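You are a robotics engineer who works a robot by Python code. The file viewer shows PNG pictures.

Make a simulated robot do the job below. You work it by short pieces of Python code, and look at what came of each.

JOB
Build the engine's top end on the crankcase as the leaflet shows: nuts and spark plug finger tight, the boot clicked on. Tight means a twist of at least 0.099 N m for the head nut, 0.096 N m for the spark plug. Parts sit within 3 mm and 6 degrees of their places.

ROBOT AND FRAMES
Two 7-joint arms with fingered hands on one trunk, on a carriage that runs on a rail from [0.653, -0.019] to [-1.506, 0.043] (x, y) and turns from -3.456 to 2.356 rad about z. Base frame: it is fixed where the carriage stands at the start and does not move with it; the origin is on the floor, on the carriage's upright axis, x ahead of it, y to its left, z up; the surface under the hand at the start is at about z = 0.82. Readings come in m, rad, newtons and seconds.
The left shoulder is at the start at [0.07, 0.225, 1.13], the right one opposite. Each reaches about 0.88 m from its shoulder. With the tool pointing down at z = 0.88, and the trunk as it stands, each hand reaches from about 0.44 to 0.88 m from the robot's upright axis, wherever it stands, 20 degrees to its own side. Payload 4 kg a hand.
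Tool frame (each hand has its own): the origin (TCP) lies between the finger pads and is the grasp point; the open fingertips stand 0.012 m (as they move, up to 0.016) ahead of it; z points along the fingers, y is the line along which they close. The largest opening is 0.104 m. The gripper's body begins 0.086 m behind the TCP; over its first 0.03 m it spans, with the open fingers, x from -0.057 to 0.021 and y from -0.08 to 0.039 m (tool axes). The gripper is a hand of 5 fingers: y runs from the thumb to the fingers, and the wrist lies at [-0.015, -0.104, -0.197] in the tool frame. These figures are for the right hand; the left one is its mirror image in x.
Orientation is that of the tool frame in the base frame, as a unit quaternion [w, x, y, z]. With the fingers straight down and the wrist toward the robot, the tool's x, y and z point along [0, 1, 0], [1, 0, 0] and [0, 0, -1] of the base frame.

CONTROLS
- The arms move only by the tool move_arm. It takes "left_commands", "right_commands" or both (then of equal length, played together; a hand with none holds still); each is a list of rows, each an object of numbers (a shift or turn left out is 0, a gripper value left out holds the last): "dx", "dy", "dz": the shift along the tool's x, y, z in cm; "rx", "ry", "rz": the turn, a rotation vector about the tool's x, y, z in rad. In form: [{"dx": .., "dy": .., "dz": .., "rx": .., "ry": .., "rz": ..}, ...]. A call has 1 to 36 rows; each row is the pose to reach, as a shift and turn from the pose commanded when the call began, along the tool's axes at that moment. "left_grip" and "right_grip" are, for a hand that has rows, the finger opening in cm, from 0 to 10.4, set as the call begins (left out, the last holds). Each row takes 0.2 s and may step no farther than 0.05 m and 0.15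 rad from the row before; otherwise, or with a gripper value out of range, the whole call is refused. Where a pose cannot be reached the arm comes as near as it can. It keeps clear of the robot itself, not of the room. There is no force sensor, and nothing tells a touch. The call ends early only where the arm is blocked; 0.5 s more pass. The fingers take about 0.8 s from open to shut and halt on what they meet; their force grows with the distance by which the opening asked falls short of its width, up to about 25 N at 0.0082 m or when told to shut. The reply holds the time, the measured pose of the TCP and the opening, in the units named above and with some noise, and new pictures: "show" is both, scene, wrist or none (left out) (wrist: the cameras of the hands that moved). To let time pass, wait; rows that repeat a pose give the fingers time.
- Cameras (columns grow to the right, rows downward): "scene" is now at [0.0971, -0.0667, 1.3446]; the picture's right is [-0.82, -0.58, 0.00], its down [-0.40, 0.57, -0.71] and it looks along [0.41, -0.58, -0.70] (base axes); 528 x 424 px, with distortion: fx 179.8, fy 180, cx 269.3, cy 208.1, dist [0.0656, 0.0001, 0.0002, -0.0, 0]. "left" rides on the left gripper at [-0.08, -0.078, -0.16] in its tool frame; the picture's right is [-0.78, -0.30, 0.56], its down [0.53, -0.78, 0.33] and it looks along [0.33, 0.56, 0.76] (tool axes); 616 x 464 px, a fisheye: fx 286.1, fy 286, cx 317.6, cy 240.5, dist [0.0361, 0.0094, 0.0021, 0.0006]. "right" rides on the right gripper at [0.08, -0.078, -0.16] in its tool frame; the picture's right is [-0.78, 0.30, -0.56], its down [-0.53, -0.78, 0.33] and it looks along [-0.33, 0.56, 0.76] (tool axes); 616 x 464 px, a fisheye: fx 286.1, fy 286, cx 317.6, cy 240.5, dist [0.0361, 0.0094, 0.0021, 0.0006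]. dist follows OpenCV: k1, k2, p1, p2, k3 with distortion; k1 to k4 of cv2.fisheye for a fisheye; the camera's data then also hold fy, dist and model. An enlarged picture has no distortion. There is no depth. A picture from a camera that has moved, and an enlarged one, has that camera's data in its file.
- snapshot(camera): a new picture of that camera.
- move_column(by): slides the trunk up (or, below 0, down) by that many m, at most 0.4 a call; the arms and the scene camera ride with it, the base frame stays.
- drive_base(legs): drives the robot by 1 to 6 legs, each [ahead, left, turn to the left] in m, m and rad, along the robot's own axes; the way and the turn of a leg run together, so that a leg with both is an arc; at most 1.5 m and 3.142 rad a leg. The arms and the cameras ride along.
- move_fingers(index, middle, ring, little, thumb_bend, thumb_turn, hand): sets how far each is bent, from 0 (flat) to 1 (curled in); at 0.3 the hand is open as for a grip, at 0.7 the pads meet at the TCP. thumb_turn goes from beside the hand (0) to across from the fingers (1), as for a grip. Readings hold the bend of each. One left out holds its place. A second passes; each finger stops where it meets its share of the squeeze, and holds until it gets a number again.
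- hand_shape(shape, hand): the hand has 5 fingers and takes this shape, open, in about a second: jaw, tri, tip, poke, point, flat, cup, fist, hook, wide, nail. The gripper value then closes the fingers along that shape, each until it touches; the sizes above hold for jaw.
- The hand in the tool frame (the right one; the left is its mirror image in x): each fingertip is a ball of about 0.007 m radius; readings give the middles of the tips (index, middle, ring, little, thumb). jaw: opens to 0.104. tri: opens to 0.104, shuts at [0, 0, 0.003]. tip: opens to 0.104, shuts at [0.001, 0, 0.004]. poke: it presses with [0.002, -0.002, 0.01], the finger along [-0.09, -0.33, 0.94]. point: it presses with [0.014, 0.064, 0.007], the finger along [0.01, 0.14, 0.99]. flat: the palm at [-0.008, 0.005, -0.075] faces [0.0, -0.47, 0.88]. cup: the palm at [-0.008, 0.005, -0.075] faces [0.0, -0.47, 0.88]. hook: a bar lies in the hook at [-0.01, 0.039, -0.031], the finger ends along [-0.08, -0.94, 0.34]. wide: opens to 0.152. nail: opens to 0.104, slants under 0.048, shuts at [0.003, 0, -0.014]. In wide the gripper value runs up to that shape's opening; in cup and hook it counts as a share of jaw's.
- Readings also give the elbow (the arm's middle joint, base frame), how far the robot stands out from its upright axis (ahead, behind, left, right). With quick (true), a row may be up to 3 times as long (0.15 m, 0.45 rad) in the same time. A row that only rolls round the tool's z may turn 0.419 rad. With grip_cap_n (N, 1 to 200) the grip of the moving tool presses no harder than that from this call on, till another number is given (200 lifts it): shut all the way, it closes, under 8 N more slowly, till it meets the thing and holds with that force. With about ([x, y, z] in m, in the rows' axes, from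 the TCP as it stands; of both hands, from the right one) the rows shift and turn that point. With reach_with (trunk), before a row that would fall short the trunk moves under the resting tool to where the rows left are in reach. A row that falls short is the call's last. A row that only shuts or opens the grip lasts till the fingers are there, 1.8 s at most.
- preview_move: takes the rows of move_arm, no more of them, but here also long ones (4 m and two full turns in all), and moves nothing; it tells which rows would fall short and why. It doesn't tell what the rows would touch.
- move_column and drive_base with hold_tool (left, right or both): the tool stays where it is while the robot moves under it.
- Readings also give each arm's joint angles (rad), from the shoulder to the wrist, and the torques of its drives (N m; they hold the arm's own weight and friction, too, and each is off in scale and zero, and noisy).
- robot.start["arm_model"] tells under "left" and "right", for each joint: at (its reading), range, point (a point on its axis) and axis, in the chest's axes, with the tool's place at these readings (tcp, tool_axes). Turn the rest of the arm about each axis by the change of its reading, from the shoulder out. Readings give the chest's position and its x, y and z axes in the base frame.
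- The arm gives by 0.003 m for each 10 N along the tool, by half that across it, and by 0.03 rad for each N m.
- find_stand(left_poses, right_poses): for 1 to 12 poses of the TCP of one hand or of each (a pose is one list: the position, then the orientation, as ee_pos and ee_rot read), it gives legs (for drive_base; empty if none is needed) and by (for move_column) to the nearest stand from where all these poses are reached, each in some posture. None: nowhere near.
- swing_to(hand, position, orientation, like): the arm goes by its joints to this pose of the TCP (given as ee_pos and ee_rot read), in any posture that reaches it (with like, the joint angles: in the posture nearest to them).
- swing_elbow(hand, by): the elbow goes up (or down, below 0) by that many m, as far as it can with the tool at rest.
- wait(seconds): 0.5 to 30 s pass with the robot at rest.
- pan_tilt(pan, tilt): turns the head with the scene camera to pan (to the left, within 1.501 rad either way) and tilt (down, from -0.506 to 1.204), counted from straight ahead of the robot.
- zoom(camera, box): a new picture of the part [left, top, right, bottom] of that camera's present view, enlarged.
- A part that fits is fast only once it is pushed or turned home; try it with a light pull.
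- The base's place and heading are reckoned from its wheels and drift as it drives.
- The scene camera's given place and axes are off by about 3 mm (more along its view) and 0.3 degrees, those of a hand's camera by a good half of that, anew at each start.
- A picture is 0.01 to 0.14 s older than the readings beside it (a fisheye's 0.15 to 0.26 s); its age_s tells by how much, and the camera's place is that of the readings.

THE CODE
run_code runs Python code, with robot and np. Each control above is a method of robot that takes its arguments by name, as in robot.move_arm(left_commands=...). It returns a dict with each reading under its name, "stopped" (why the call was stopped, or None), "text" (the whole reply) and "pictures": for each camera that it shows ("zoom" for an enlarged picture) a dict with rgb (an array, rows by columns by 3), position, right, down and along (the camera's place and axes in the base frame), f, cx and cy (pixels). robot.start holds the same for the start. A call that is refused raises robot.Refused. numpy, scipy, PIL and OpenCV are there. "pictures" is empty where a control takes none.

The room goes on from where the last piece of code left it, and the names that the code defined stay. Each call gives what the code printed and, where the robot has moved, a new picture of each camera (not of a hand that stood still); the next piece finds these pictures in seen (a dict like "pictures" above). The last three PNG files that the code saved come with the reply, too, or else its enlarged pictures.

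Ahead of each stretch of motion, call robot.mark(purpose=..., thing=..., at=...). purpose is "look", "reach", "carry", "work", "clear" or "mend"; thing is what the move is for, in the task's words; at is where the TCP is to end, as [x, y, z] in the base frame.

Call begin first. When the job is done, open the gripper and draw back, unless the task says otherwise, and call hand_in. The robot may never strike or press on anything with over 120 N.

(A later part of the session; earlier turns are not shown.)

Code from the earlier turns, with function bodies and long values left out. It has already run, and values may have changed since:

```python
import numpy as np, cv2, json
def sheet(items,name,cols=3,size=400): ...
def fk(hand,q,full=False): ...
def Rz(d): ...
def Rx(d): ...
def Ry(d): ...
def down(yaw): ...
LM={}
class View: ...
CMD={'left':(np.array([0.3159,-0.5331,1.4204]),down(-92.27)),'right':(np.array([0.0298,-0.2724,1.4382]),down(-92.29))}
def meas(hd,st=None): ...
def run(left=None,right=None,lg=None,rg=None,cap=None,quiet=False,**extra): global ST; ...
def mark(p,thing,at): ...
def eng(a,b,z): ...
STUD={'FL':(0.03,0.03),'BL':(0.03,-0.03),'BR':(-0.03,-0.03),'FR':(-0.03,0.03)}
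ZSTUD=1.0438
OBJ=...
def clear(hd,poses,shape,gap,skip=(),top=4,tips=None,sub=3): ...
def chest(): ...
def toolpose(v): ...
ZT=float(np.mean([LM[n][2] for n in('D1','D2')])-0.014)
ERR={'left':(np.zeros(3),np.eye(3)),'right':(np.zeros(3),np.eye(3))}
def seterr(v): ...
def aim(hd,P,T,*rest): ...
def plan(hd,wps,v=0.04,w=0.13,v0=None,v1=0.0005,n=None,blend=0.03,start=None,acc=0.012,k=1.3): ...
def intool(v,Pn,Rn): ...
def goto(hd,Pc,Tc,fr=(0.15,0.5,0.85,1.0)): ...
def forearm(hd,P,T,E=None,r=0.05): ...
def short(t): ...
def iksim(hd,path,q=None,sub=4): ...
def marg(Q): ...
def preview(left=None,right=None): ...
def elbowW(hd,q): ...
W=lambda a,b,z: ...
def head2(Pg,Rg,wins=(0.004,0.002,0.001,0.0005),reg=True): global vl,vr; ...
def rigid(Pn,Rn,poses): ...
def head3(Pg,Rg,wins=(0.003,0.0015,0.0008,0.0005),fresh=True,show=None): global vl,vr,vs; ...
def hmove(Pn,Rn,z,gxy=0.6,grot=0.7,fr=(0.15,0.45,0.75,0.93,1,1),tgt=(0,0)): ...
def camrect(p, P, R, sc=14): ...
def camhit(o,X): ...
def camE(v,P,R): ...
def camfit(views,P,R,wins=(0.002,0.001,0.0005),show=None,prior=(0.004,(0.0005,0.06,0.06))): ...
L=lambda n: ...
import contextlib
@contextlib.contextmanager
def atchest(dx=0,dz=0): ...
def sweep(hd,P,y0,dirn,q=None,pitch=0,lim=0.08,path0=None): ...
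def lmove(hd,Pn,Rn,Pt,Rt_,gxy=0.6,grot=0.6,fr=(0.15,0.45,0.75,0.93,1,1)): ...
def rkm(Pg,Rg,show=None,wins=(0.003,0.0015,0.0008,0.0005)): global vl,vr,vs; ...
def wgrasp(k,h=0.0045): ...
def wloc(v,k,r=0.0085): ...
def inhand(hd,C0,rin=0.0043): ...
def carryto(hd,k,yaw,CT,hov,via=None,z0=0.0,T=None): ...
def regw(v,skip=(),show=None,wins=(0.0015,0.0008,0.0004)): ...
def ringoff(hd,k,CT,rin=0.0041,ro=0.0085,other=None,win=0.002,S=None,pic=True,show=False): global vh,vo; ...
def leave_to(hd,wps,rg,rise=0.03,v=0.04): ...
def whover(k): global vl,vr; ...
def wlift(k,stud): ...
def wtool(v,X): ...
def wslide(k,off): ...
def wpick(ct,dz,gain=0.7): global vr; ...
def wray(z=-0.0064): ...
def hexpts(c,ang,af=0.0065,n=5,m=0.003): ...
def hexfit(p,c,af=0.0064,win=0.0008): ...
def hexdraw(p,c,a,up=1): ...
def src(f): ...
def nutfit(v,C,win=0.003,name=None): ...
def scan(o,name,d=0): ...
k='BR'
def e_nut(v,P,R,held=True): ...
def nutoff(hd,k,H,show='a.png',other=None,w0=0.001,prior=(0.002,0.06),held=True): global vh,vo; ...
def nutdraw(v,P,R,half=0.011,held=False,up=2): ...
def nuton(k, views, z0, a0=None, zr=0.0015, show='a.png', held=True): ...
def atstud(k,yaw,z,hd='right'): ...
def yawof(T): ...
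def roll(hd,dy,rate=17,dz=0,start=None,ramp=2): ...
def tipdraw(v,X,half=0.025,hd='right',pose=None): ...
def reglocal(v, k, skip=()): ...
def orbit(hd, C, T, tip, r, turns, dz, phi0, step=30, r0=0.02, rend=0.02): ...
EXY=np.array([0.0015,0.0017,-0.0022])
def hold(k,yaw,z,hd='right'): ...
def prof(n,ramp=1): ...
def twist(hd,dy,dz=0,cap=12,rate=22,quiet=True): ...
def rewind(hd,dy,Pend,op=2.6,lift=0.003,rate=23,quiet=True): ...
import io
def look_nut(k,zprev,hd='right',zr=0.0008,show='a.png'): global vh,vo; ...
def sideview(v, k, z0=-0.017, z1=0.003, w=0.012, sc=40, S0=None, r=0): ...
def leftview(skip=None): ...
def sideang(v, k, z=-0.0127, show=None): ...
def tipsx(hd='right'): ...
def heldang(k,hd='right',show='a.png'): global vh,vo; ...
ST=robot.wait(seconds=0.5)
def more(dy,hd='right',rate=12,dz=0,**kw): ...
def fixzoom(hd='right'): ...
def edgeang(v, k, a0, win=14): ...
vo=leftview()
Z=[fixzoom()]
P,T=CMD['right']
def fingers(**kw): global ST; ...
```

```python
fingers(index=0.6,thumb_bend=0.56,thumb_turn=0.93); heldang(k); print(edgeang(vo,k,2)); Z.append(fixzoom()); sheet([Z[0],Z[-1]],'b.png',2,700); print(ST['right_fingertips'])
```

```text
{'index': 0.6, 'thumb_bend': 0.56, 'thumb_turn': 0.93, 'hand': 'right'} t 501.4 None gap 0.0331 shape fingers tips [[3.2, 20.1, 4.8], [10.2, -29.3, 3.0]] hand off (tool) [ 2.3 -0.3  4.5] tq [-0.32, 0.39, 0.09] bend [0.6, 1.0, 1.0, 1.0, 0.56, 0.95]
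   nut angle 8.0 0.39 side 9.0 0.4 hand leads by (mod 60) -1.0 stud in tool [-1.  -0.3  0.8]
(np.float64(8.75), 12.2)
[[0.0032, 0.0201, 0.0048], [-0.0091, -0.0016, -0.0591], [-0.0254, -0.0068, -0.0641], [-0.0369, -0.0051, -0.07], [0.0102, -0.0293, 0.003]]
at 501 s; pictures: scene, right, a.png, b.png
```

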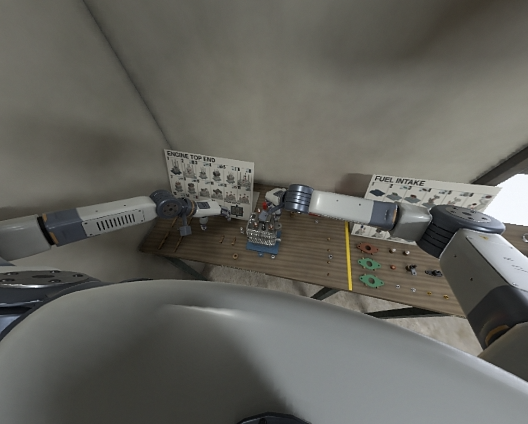

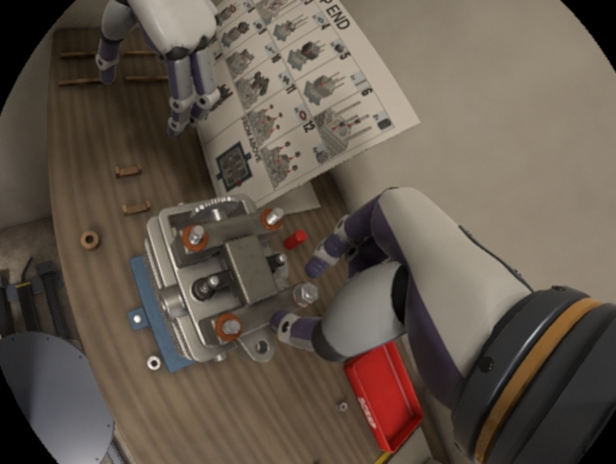

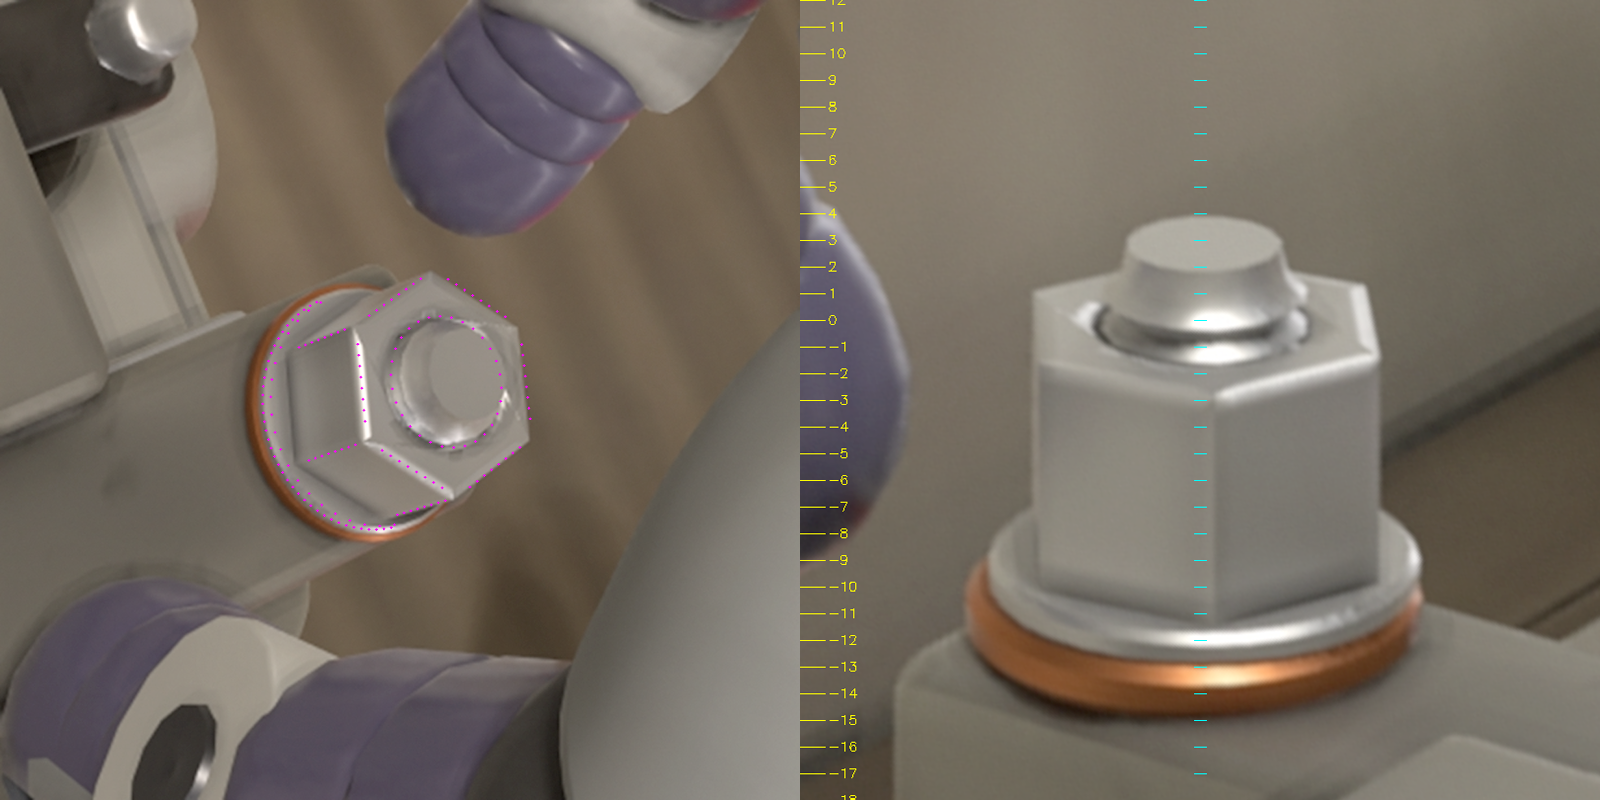

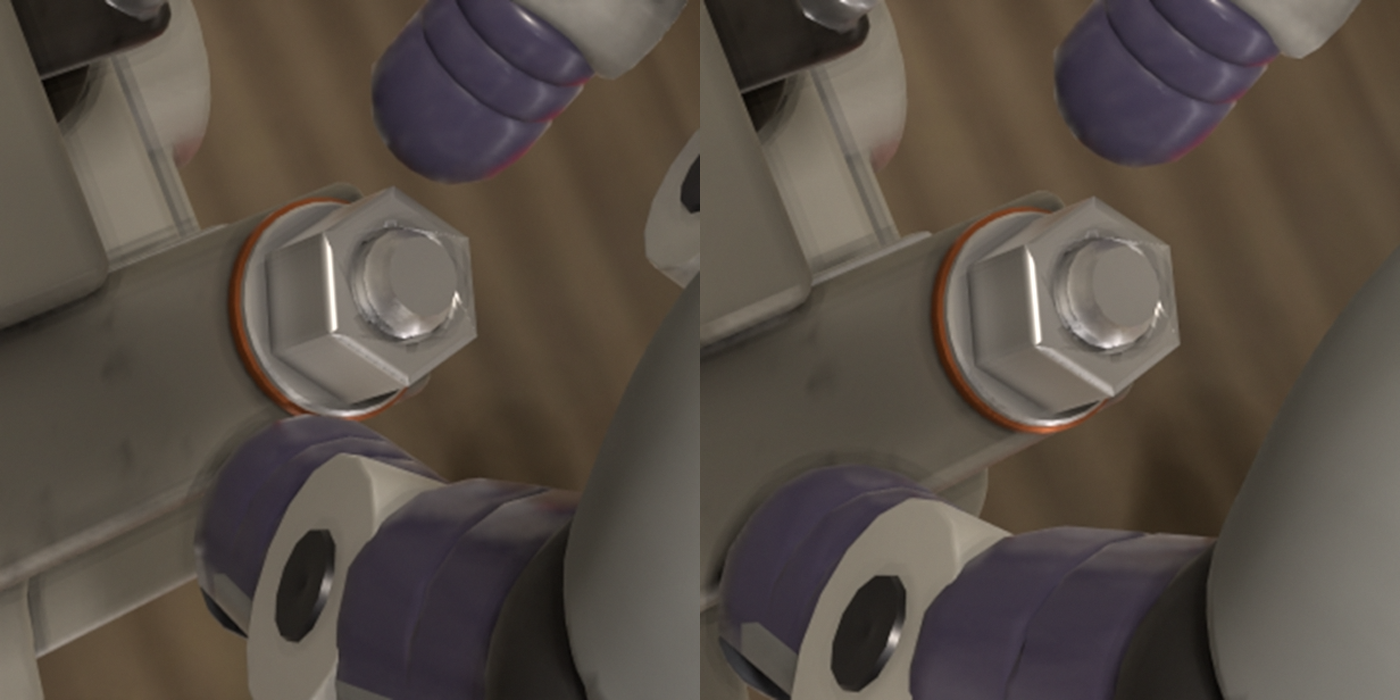

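```python
def scissor_pose(k,a,zoff=0.0005,xs=0.009,lead=-9,tilt=-7,hd='right'):
    # a: yaw of the flats' normal; the stud stands at xs in the tool
    T=down(a-lead)@Rx(tilt); X=eng(*STUD[k],ZSTUD-0.0025)
    return X-T@np.array([xs,0,0.0025+zoff])-EXY,T
print(CMD['right'][0]+EXY, yawof(CMD['right'][1]))
tg=scissor_pose(k,-51.5,zoff=-0.0001+0.0000); print(tg[0]+EXY)
T=tg[1]; print(T@np.array([0,0.011,0.004]),T@np.array([0,-0.011,0.0007]))
```

```text
[ 0.4544 -0.4926  1.0458] -51.000000000000014
[ 0.4481 -0.499   1.0441]
[ 0.0084 -0.0077 -0.0026] [-0.008   0.0073 -0.002 ]
at 501 s; pictures: none, as the robot has not moved
```

```python
tg=scissor_pose(k,-51.5,zoff=0.0005)
mark('work','head nut',tg[0]+EXY)
run(right=goto('right',*tg,fr=(0.3,0.75,1,1)),cap=18,quiet=True); print(ST['t'],tipsx(),ST['right_shape']); heldang(k,show=None)
fingers(index=0.78,thumb_bend=0.78,thumb_turn=0.91); heldang(k); print(edgeang(vo,k,0)); Z.append(fixzoom()); sheet(Z[-2:],'b.png',2,700)
```

```text
502.8 [[6.8, 20.0, 3.8], [10.2, -29.3, 3.0]] fingers
   nut angle 10.0 0.37 side 8.5 0.42 hand leads by (mod 60) -7.7 stud in tool [8.  0.1 2.1]
{'index': 0.78, 'thumb_bend': 0.78, 'thumb_turn': 0.91, 'hand': 'right'} t 503.7 None gap 0.0062 shape fingers tips [[6.0, 10.2, 1.9], [12.3, -9.8, 1.8]] hand off (tool) [1.8 0.2 2.5] tq [-0.39, 0.89, 0.14] bend [0.7, 1.0, 1.0, 1.0, 0.67, 0.96]
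   nut angle 2.0 0.26 side 8.5 0.28 hand leads by (mod 60) -15.8 stud in tool [8.5 0.6 1. ]
(np.float64(8.75), 13.5)
at 504 s; pictures: scene, right, a.png, b.png
```

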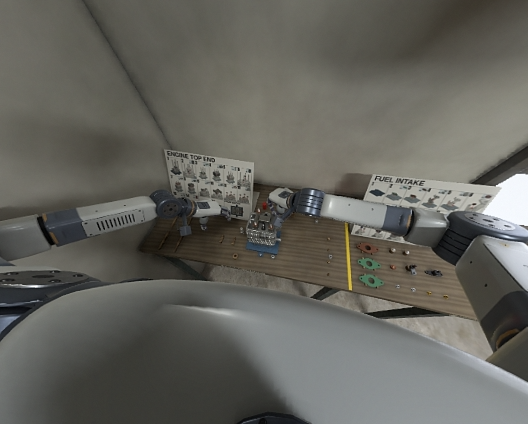

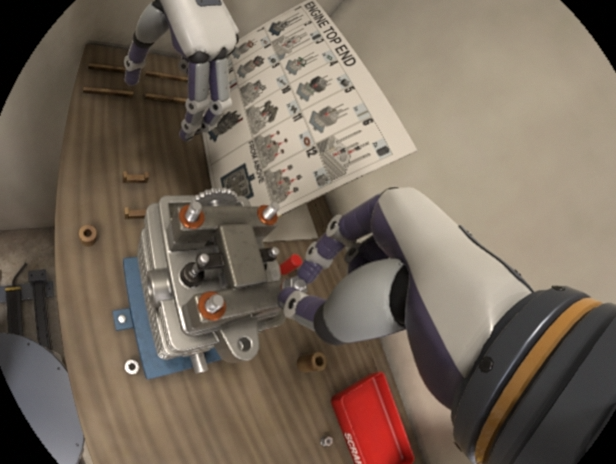

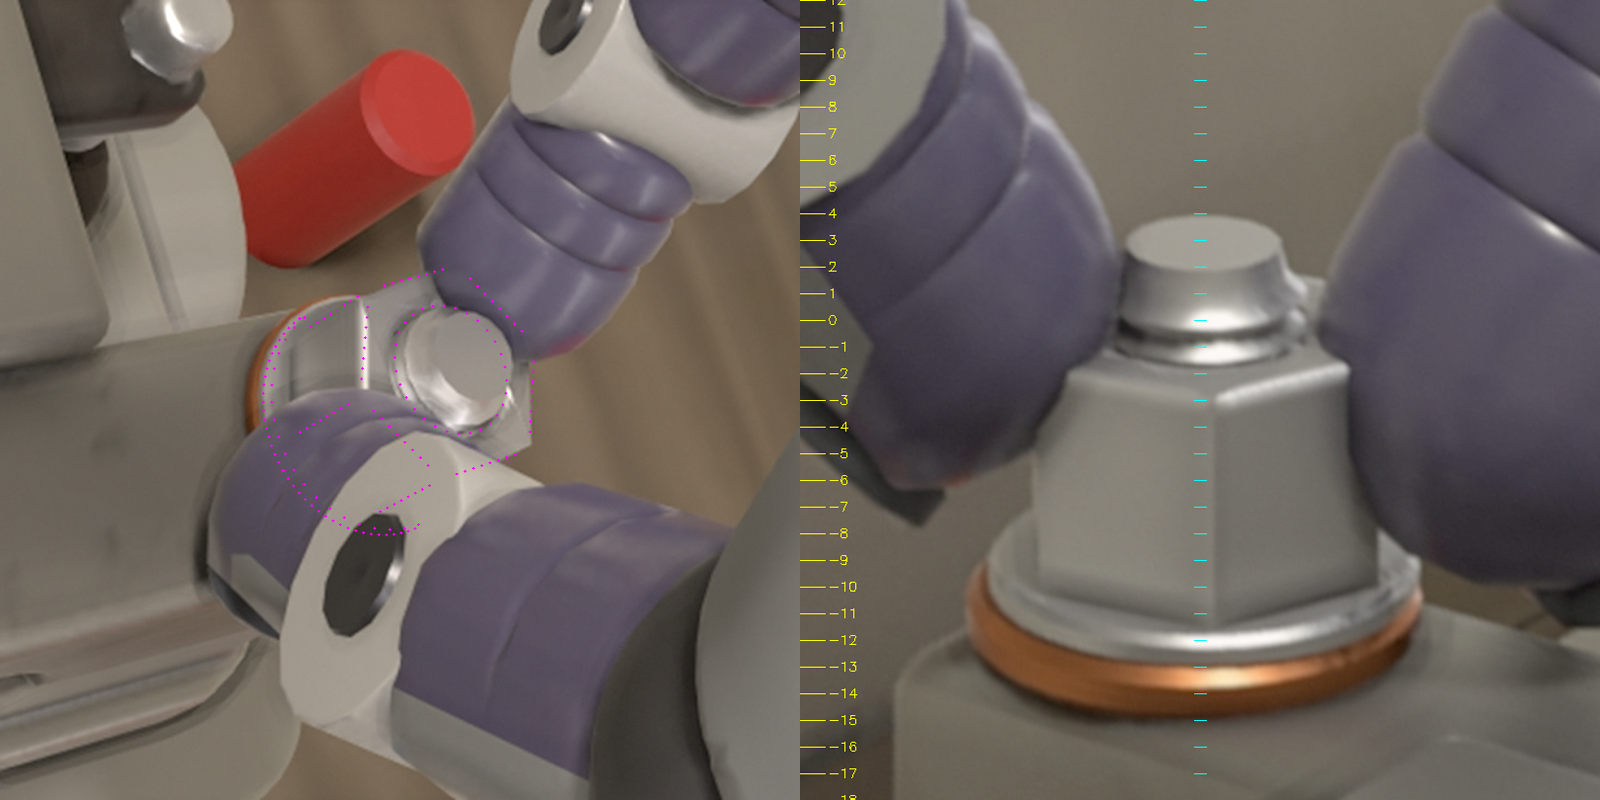

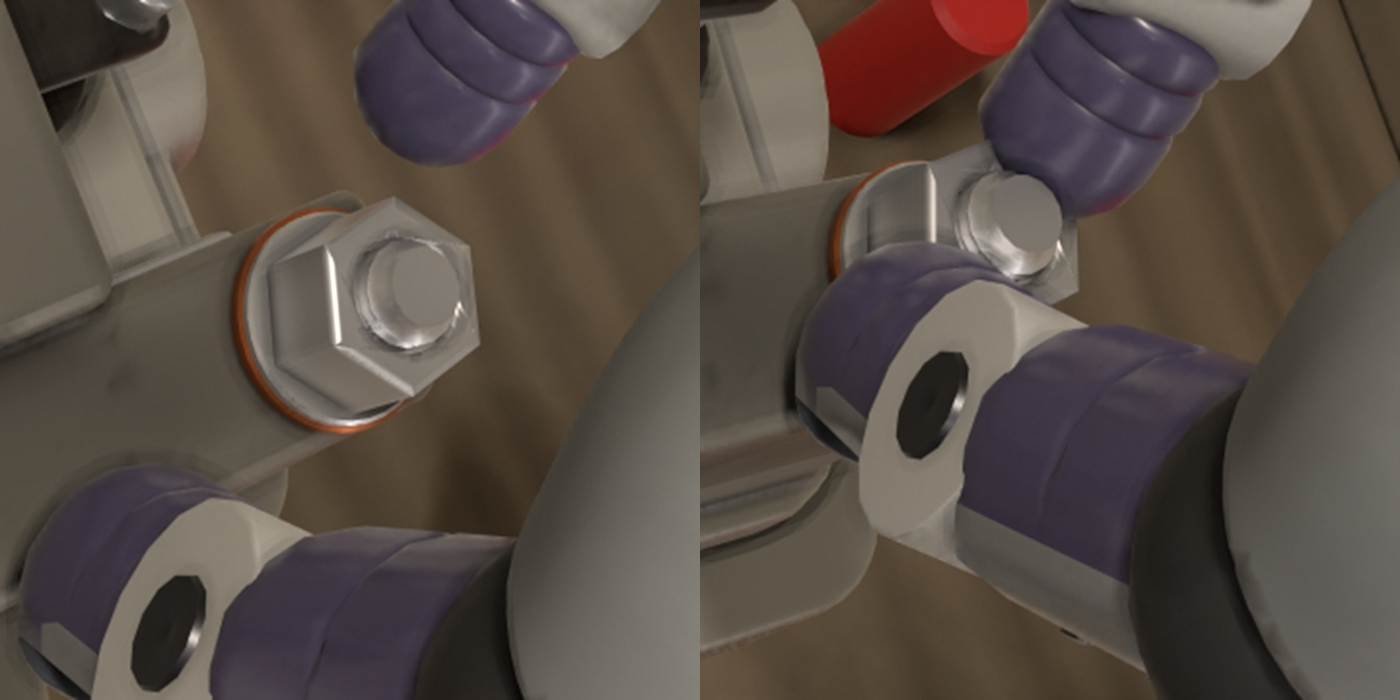

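```python
fingers(thumb_turn=0.87); heldang(k); print(edgeang(vo,k,0)); Z.append(fixzoom()); sheet(Z[-2:],'b.png',2,700)
```

```text
{'thumb_turn': 0.87, 'hand': 'right'} t 504.6 None gap 0.0065 shape fingers tips [[7.3, 11.3, 1.9], [12.3, -9.8, 1.8]] hand off (tool) [1.1 0.1 2.5] tq [-0.43, 1.0, 0.26] bend [0.69, 1.0, 1.0, 1.0, 0.68, 0.96]
   nut angle 51.0 0.26 side 8.5 0.28 hand leads by (mod 60) 33.2 stud in tool [8.7 1.6 0.9]
(np.float64(8.75), 13.8)
at 505 s; pictures: scene, a.png, b.png
```

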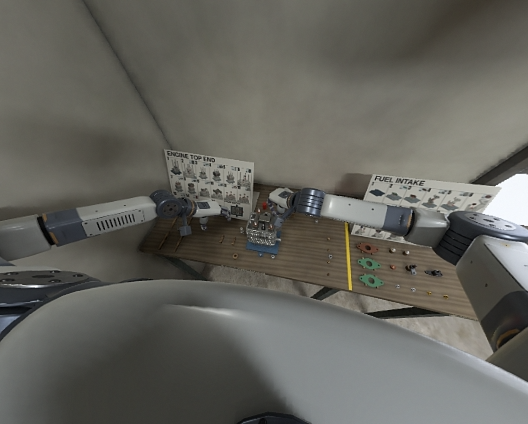

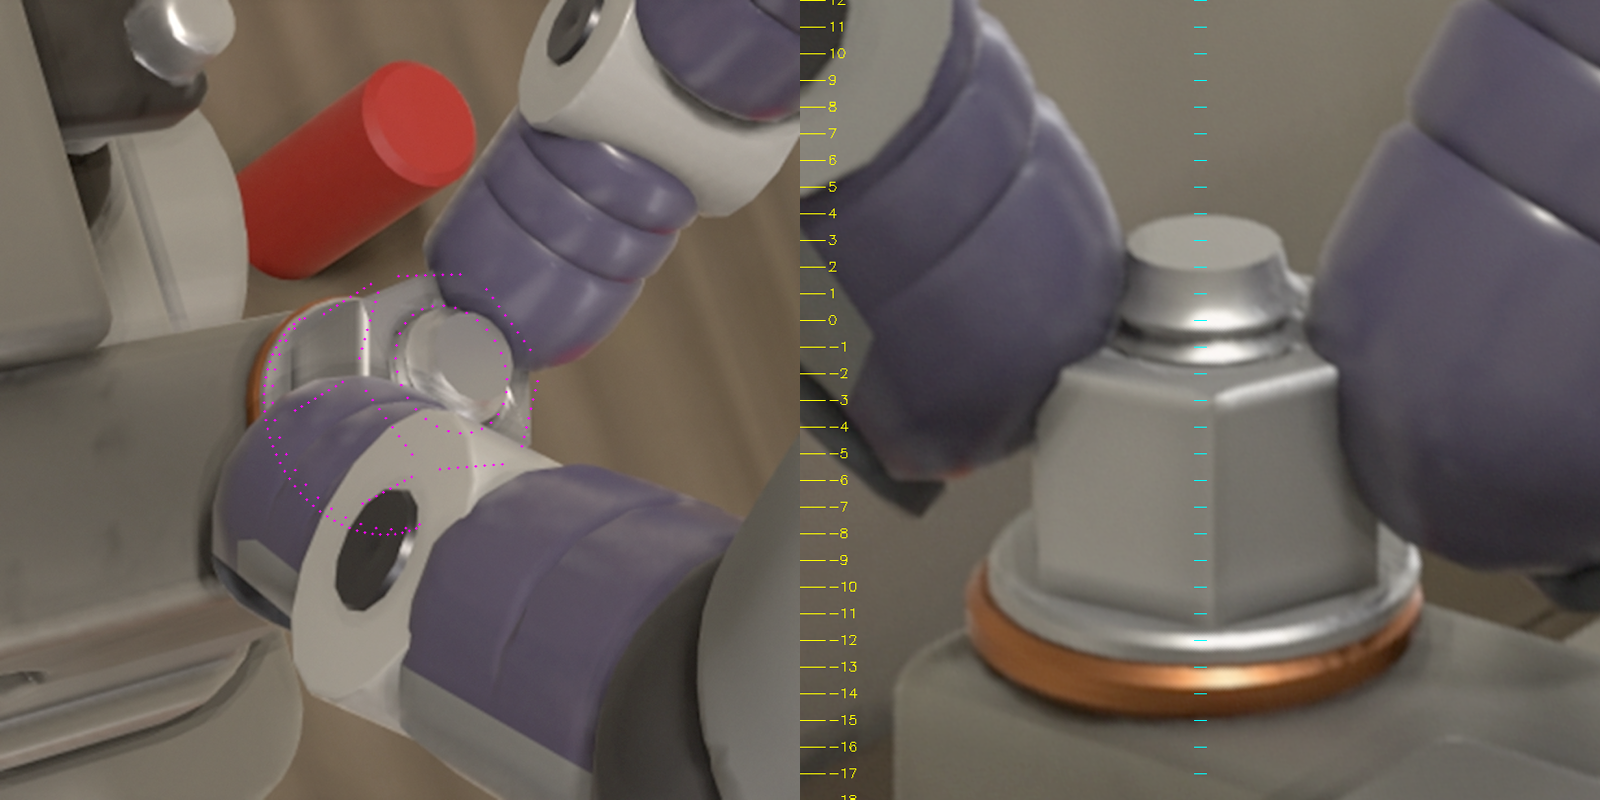

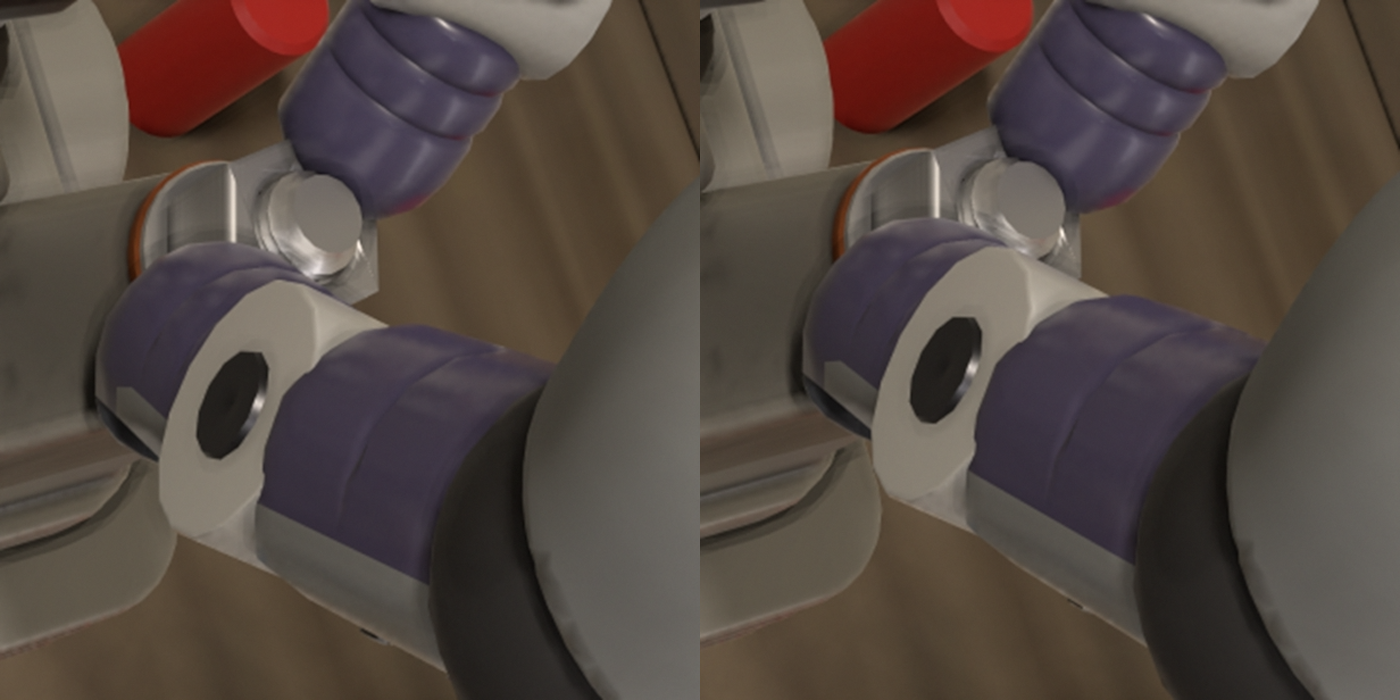

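```python
fingers(thumb_turn=0.82); heldang(k); print(edgeang(vo,k,0)); Z.append(fixzoom()); sheet(Z[-2:],'b.png',2,700); print(ST['right_joint torques'])
```

```text
{'thumb_turn': 0.82, 'hand': 'right'} t 505.6 None gap 0.0048 shape fingers tips [[6.8, 4.8, 0.8], [25.6, 10.1, -7.4]] hand off (tool) [2.8 3.7 0.5] tq [-0.02, -0.28, -0.03] bend [0.72, 1.0, 1.0, 1.0, 0.82, 0.88]
   nut angle 8.0 0.3 side 9.5 0.25 hand leads by (mod 60) -9.7 stud in tool [ 7.8 -3.6  3. ]
(np.float64(8.75), 13.0)
[14.69, 0.6, 3.67, 3.17, -0.02, -0.28, -0.03]
at 506 s; pictures: scene, right, a.png, b.png
```

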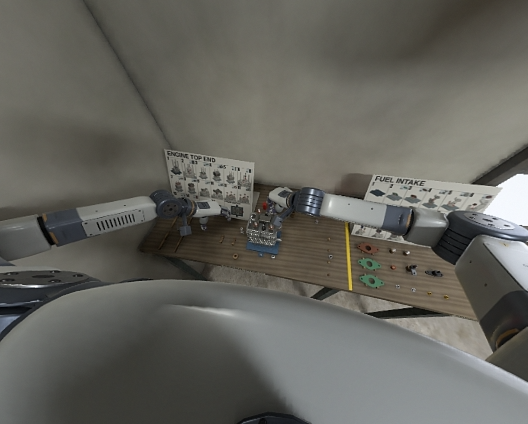

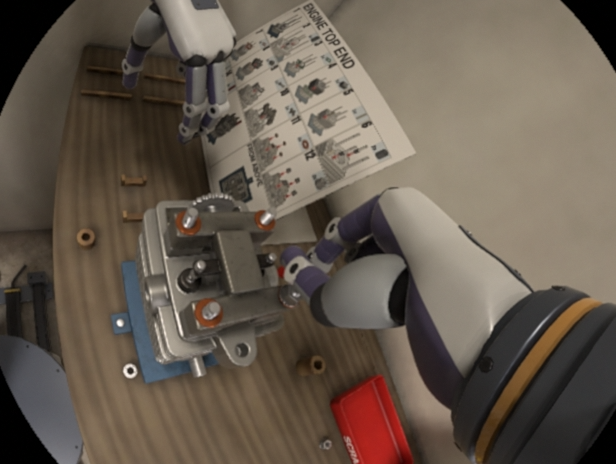

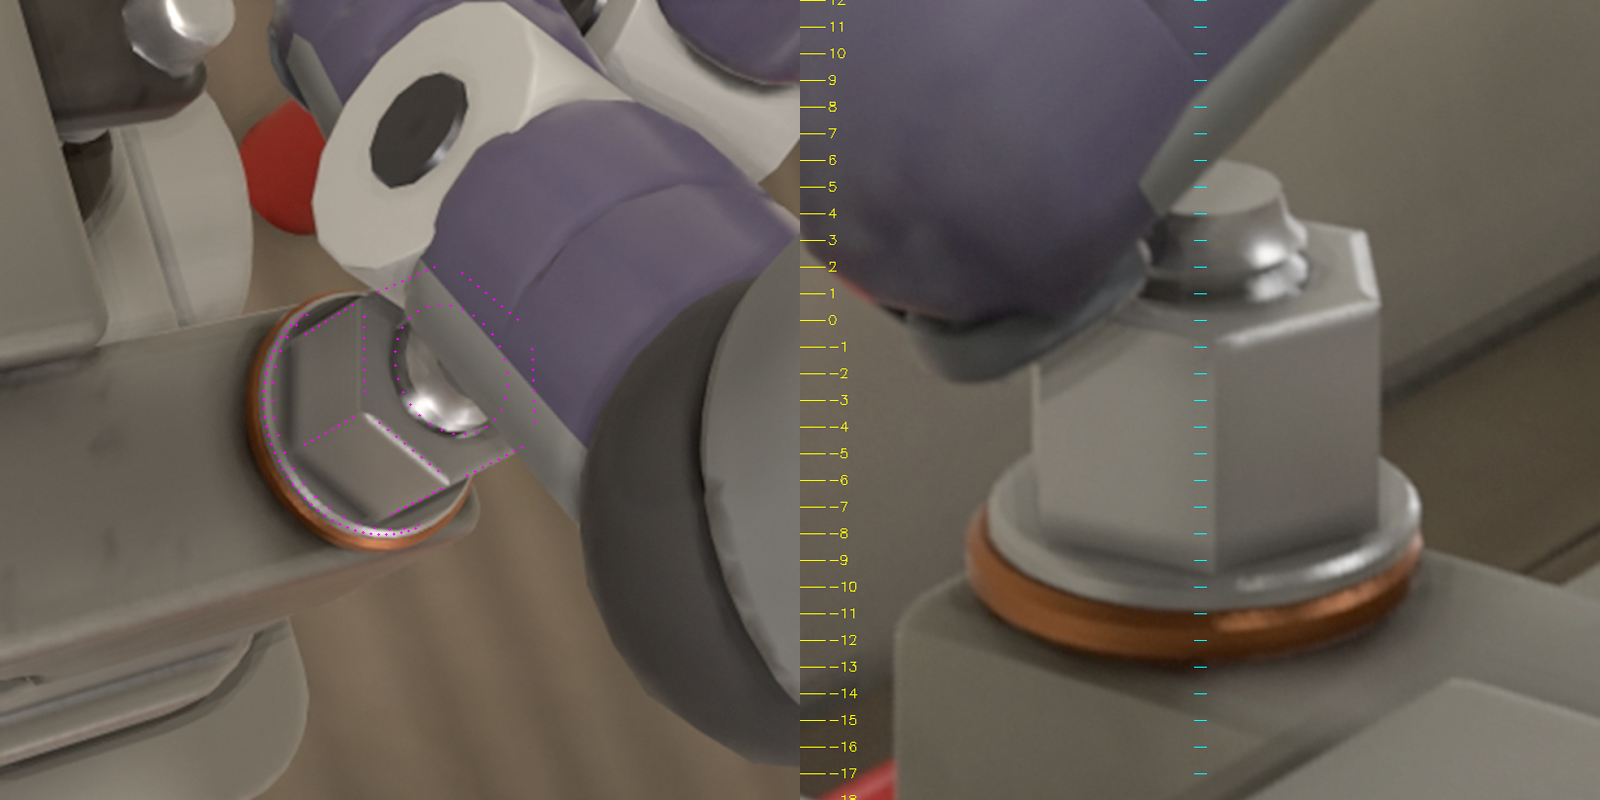

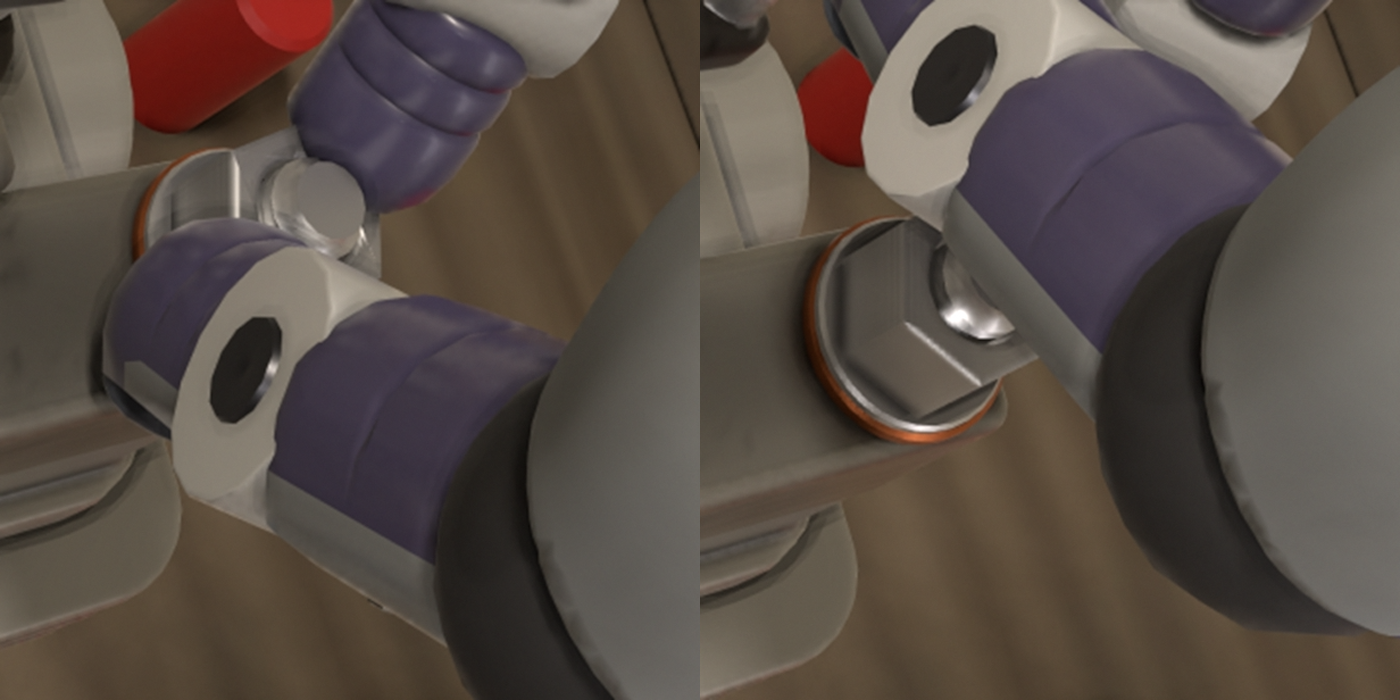

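```python
COVER=['BR']; NUTA={'BR':8.7}
print(OBJ['base'],OBJ['cylinder'])
C,Rc=chest(); Pq,Tq=fk('right',np.array(ST['right_joint angles'])); st=(C+Rc@Pq,Rc@Tq)
for yaw in (7.5,0,-52.5,-112.5,67.5):
  for lean in (0,-15,-25,-35,-45,15,30):
    T=down(yaw)@Ry(lean); X=np.r_[LM['N1'][:2],ZT+0.0095]; P=X-T@np.array([0.0005,0,0.004])
    cl=clear('right',[(P+[0,0.01,0.05],T),(P,T)],'tip',0.022,skip=('N1','table'),top=3)
    if cl[0][0]<-3: continue
    Q,wv=iksim('right',plan('right',[(np.array([0.43,-0.36,1.08]),T),(P,T)],start=st)); E=elbowW('right',Q[-1])
    print(yaw,lean,cl,marg(Q).min(),wv,np.round(Q[-1],2),forearm('right',P,T,E,r=0.04)[:1])
```

```text
('box', array([ 0.4947, -0.465 ,  0.8245]), array([[ 0.9997,  0.0258,  0.    ],
       [-0.0258,  0.9997, -0.    ],
       [-0.    ,  0.    ,  1.    ]]), array([0.077 , 0.062 , 0.0055])) ('box', array([ 0.4946, -0.4636,  0.9147]), array([[ 0.9997,  0.025 ,  0.    ],
       [-0.025 ,  0.9997, -0.    ],
       [-0.    ,  0.    ,  1.    ]]), array([0.0595, 0.05  , 0.0305]))
7.5 -25 [(4.2, 'base', 'thumb'), (4.7, 'cylinder', 'f3'), (14.8, 'headport', 'palm')] 0.32 0.0 [ 0.79  0.34 -1.95  1.47  0.07 -0.33  0.23] [(101, 'head')]
7.5 -35 [(4.4, 'base', 'thumb'), (16.3, 'cylinder', 'f3'), (25.8, 'headport', 'f3')] 0.26 0.0 [ 0.68  0.37 -1.88  1.48 -0.37 -0.39  0.42] [(121, 'head')]
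7.5 -45 [(4.6, 'base', 'thumb'), (28.0, 'cylinder', 'f3'), (30.9, 'case', 'f0')] 0.25 0.0 [ 0.61  0.37 -1.89  1.46 -0.79 -0.48  0.66] [(126, 'table')]
0 -25 [(1.5, 'cylinder', 'f3'), (6.5, 'base', 'thumb'), (11.7, 'headport', 'palm')] 0.3 0.0 [ 0.75  0.34 -1.91  1.49 -0.07 -0.44  0.41] [(103, 'head')]
0 -35 [(6.7, 'base', 'thumb'), (13.3, 'cylinder', 'f3'), (23.1, 'headport', 'f3')] 0.25 0.0 [ 0.68  0.34 -1.92  1.49 -0.44 -0.54  0.59] [(124, 'head')]
0 -45 [(6.9, 'base', 'thumb'), (25.1, 'cylinder', 'f3'), (28.6, 'case', 'f0')] 0.24 0.0 [ 0.66  0.31 -2.01  1.46 -0.73 -0.68  0.77] [(130, 'table')]
at 506 s; pictures: none, as the robot has not moved
```

```python
CB=np.array([0.0008,0,0.0048])   # the middle between the two balls, in the tool
TN=down(3)@Ry(-32); XN=np.r_[LM['N1'][:2],ZT+0.0092]; PN=XN-TN@CB
ERR['right']=(np.array([0.0018,0.001,-0.0025]),np.eye(3))
P,T=CMD['right']; up=(P+[0,0,0.016],T)
hv=aim('right',PN+[0,0.004,0.028],TN)
wp=[(np.array([0.437,-0.42,1.085]),down(-20)@Ry(-12),0.04),(np.array([0.438,-0.362,1.0]),down(0)@Ry(-30),0.05),hv]
pr=plan('right',wp,v=0.045,v0=0.012,acc=0.012,start=up); pr+=[pr[-1]]
print(len(pr),clear('right',pr,'tip',0.022,skip=('table',)),short(preview(right=[up]+pr)))
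Q,wv=iksim('right',[up]+pr); print(marg(Q),wv)
```

```text
15 [(14.1, 'cylinder', 'f3'), (14.5, 'studBR', 'f0'), (15.3, 'studFR', 'f0'), (16.5, 'headport', 'f3')] every row is in reach
[1.78 0.79 0.6  0.41 2.25 1.07 2.24] 0.0
at 506 s; pictures: scene
```

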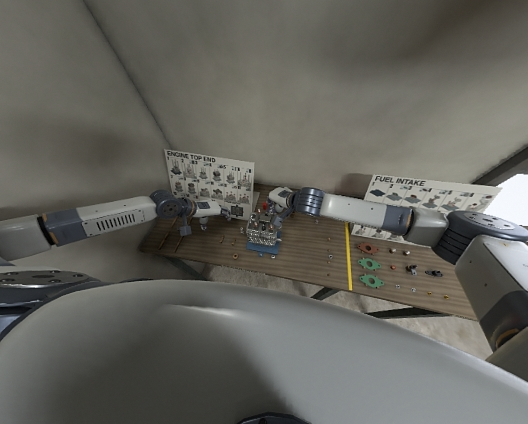

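```python
mark('clear','head nut',up[0]+EXY)
ok=run(right=[(P+[0,0,0.005],T),(P+[0,0,0.012],T),up],quiet=True)
mark('reach','head nut',PN)
if ok: run(right=pr,rg=2.3,cap=200)
print(ST['right_shape'],ST['right_fingertips'])
vo=leftview(); print('first nut',edgeang(vo,'BR',8))
vh=View('right'); P,T=toolpose(vh)
P1,R1=edgefitv([vh],np.r_[LM['N1'][:2],ZT],Rz(7),lambda v,P,R:e_nut(v,P,R,False),wins=(0.003,0.002,0.001,0.0005,0.0003),prior=([0.003,0.003,1e-5],[1e-4,1e-4,0.1]),occ=False,show='a.png',half=0.02,tile=0.02)
print(P,P1,np.round(T.T@(P1+[0,0,0.0092]-P)*1000,2),np.round((P1+[0,0,0.0092]-(P+T@CB))*1000,2))
regw(vh,skip=list(STUD)); seterr(vh)
```

```text
t 510.2
right at [ 0.4401 -0.3831  0.8593] err mm [ 1.8 -0.5 -4. ] rot mrad [ 6.9 -3.5  1.7] gap 0.0209 q [0.768, 0.375, -1.943, 1.6, -0.248, -0.518, 0.466] elbow [0.0561, -0.2896, 1.1999] chest z 1.4388
  > right joints allow a turn about the tool's z of: [2.269, -0.698]
tip [[-0.0002, 0.019, 0.0048], [-0.0088, -0.0043, -0.0484], [-0.0251, -0.0069, -0.0553], [-0.036, -0.0079, -0.0617], [-0.0006, -0.0182, 0.0033]]
first nut (np.float64(8.5), 7.7)
edges [('right', 160, 0.104)]
[ 0.4405 -0.3838  0.8597] [ 0.4398 -0.3896  0.8191] [11.69 -1.11 29.74] [ -0.86  -3.94 -26.94]
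   right regw ['scF', 'hold', 'N1'] shift at studs [-0.29  0.33  0.1 ]
right true [ 0.4411 -0.3819  0.8599] err mm [ 2.78  0.69 -3.35] rot [ 3.8 -2.7  0.3]
at 510 s; pictures: scene, right, a.png
```

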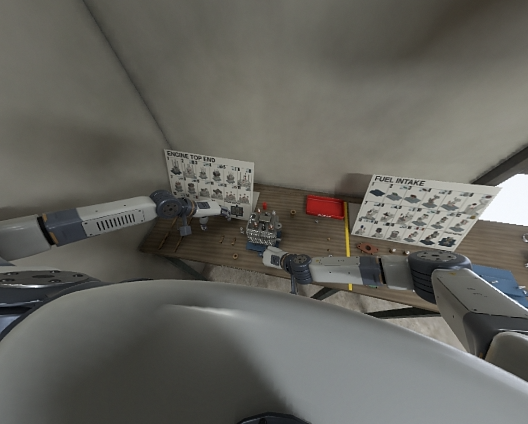

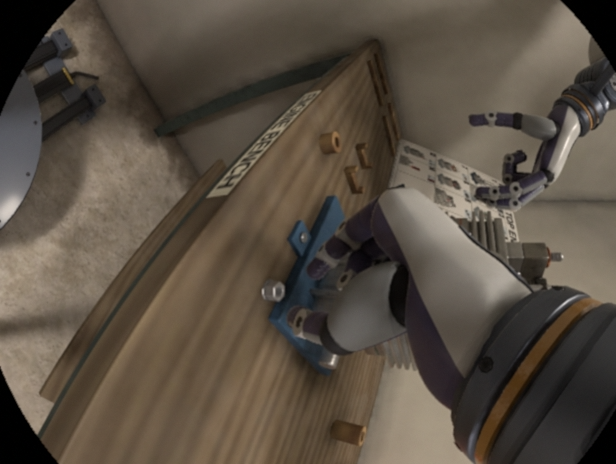

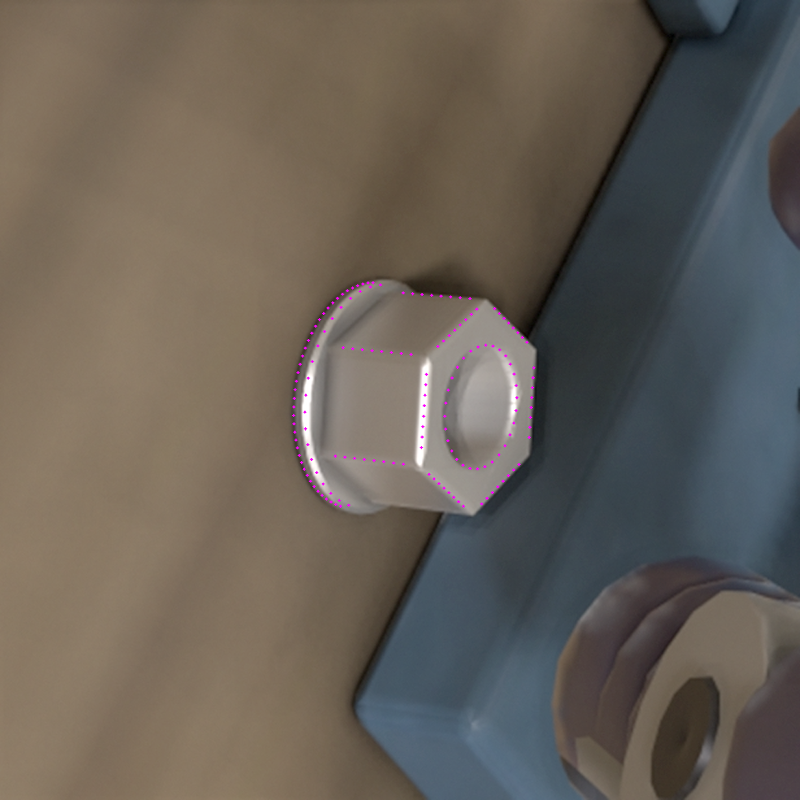

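```python
P,T=CMD['right']; d=np.array([-0.0008,-0.0042,-0.0266])
mark('reach','head nut',PN)
run(right=[(P+d*f,T) for f in (0.15,0.45,0.75,0.93,1,1)]); print(tipsx())
def benchcheck(n,a0,half=0.02):
    global vh,vo
    vo=View('left'); vh=View('right')
    with contextlib.redirect_stdout(io.StringIO()): regw(vo,skip=COVER)
    P,T=toolpose(vh); N0=np.r_[LM[n][:2],ZT]
    P1,R1=edgefitv([vh],N0,Rz(a0),lambda v,P,R:e_nut(v,P,R,False),wins=(0.003,0.002,0.001,0.0005,0.0003),prior=([0.003,0.003,1e-5],[1e-4,1e-4,0.1]),occ=False,half=0.02,tile=0.02)
    print('nut from the balls middle',np.round((P1+[0,0,0.0092]-(P+T@CB))*1000,2),'in tool',np.round(T.T@(P1+[0,0,0.0092]-P)*1000,2),'angle',round(np.degrees(np.arctan2(R1[1,0],R1[0,0])),1))
    ims=[nutdraw(vh,P1,R1,half)]
    if vo.sees(N0): ims.append(sideview(vo,None,z0=-0.012,z1=0.028,w=0.02,sc=20,S0=N0))
    sheet(ims,'a.png',2,800); return P1-N0
benchcheck('N1',7)
```

```text
t 511.5
right at [ 0.4398 -0.3876  0.8333] err mm [ 2.3 -0.8 -3.4] rot mrad [ 6.9 -3.5  1.7] gap 0.0209 q [0.709, 0.353, -1.908, 1.491, -0.305, -0.449, 0.482] elbow [0.0654, -0.2763, 1.1851] chest z 1.4388
  > right joints allow a turn about the tool's z of: [2.094, -0.698]
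[[-0.2, 19.0, 4.8], [-0.6, -18.2, 3.3]]
edges [('right', 162, 0.066)]
nut from the balls middle [-0.9   2.33 -0.33] in tool [ 2.99 -0.78  3.83] angle 5.9
at 512 s; pictures: scene, right, a.png
```

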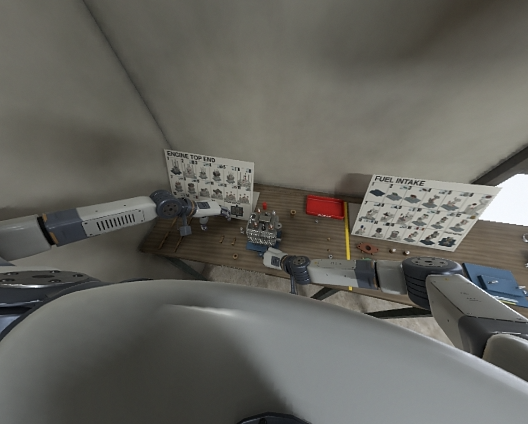

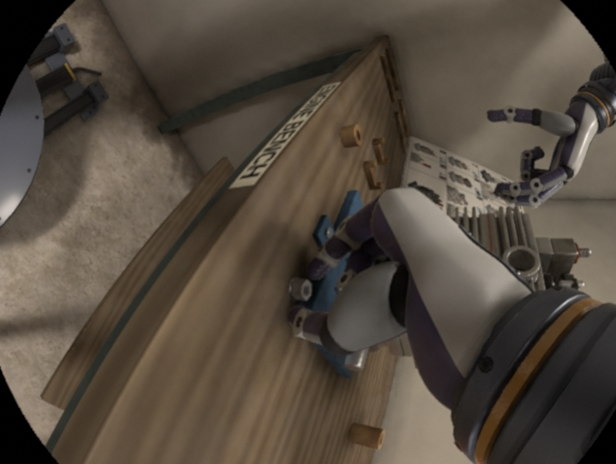

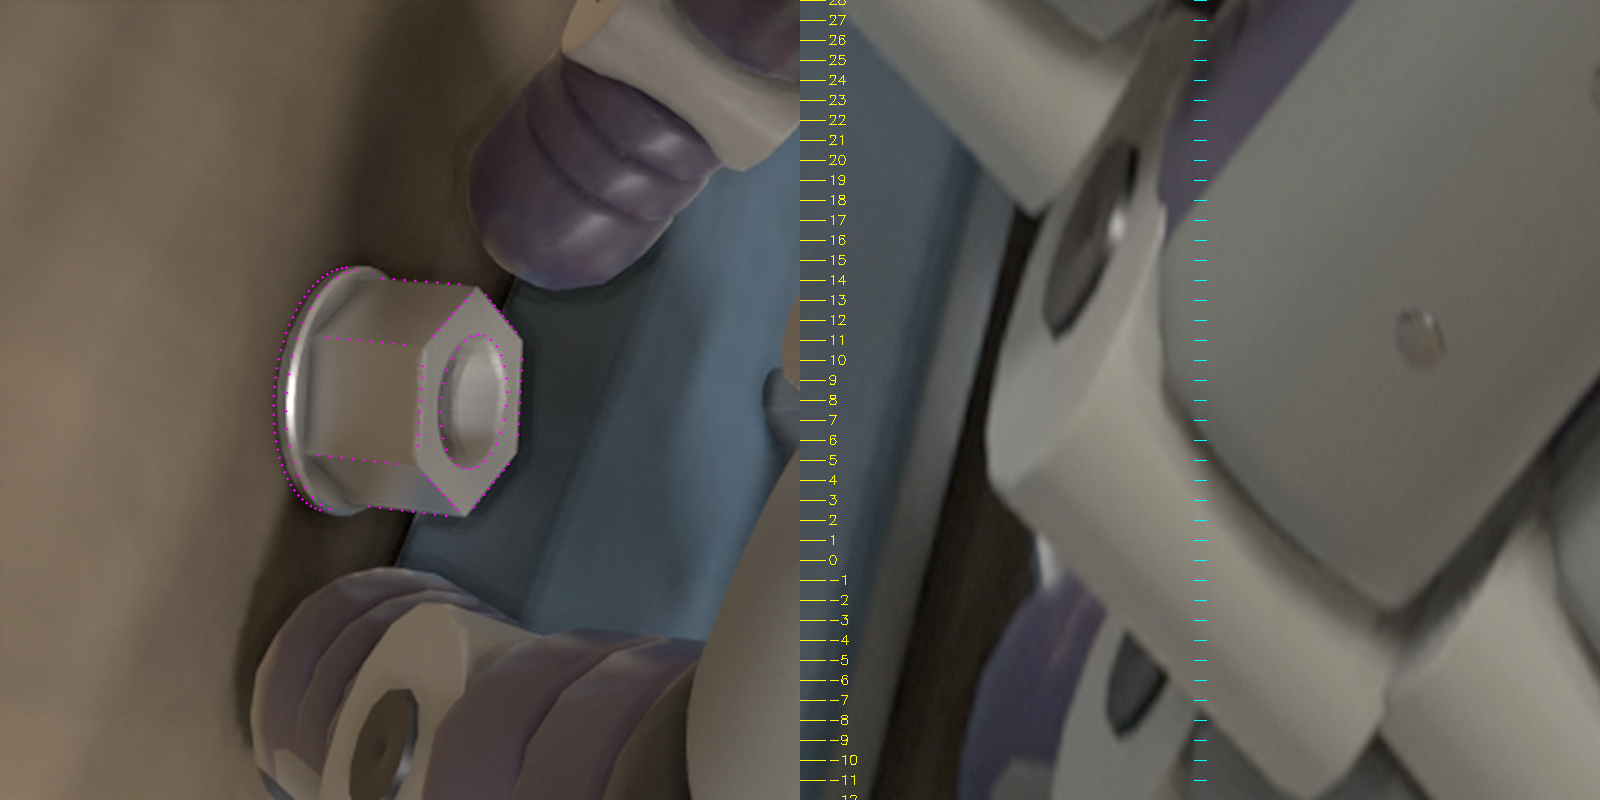

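```python
P,T=CMD['right']; d=np.array([-0.0005,0.0016,-0.0003])
run(right=[(P+d,T)],quiet=True)
run(right=[(P+d,T)],rg=0,cap=10); print(tipsx())
def inhandnut(H0=None,a0=None,P0=None,show='a.png',prior=(0.002,0.12),hd='right'):
    global vh
    vh=View(hd); P,T=toolpose(vh); Pn,Rn=(P+T@H0[0],T@H0[1]) if H0 else (P0,Rz(a0))
    Pn,Rn=edgefitv([vh],Pn,Rn,lambda v,P,R:e_nut(v,P,R),wins=(0.002,0.001,0.0005,0.0003),prior=prior,occ=False,show=show,half=0.016,tile=0.016)
    return intool(vh,Pn,Rn)
HNUT=inhandnut(P0=np.r_[LM['N1'][:2],ZT]+[0,-0.001,0],a0=4,prior=([0.002,0.002,0.0002],[0.03,0.03,0.1]))
```

```text
t 513.4
right at [ 0.4374 -0.3858  0.8339] err mm [ 0.4 -0.6 -2.5] rot mrad [ 4.1 -3.5  1.6] gap 0.0065 q [0.705, 0.356, -1.908, 1.496, -0.309, -0.45, 0.48] elbow [0.061, -0.2743, 1.1849] chest z 1.4388
  > right joints allow a turn about the tool's z of: [2.094, -0.698]
[[1.0, 11.8, 4.1], [-0.2, -11.3, 3.3]]
edges [('right', 105, 0.062)]
part in tool [ 3.61  0.5  14.64] tilt deg [1.44 0.65] yaw 5.56
at 513 s; pictures: scene, right, a.png
```

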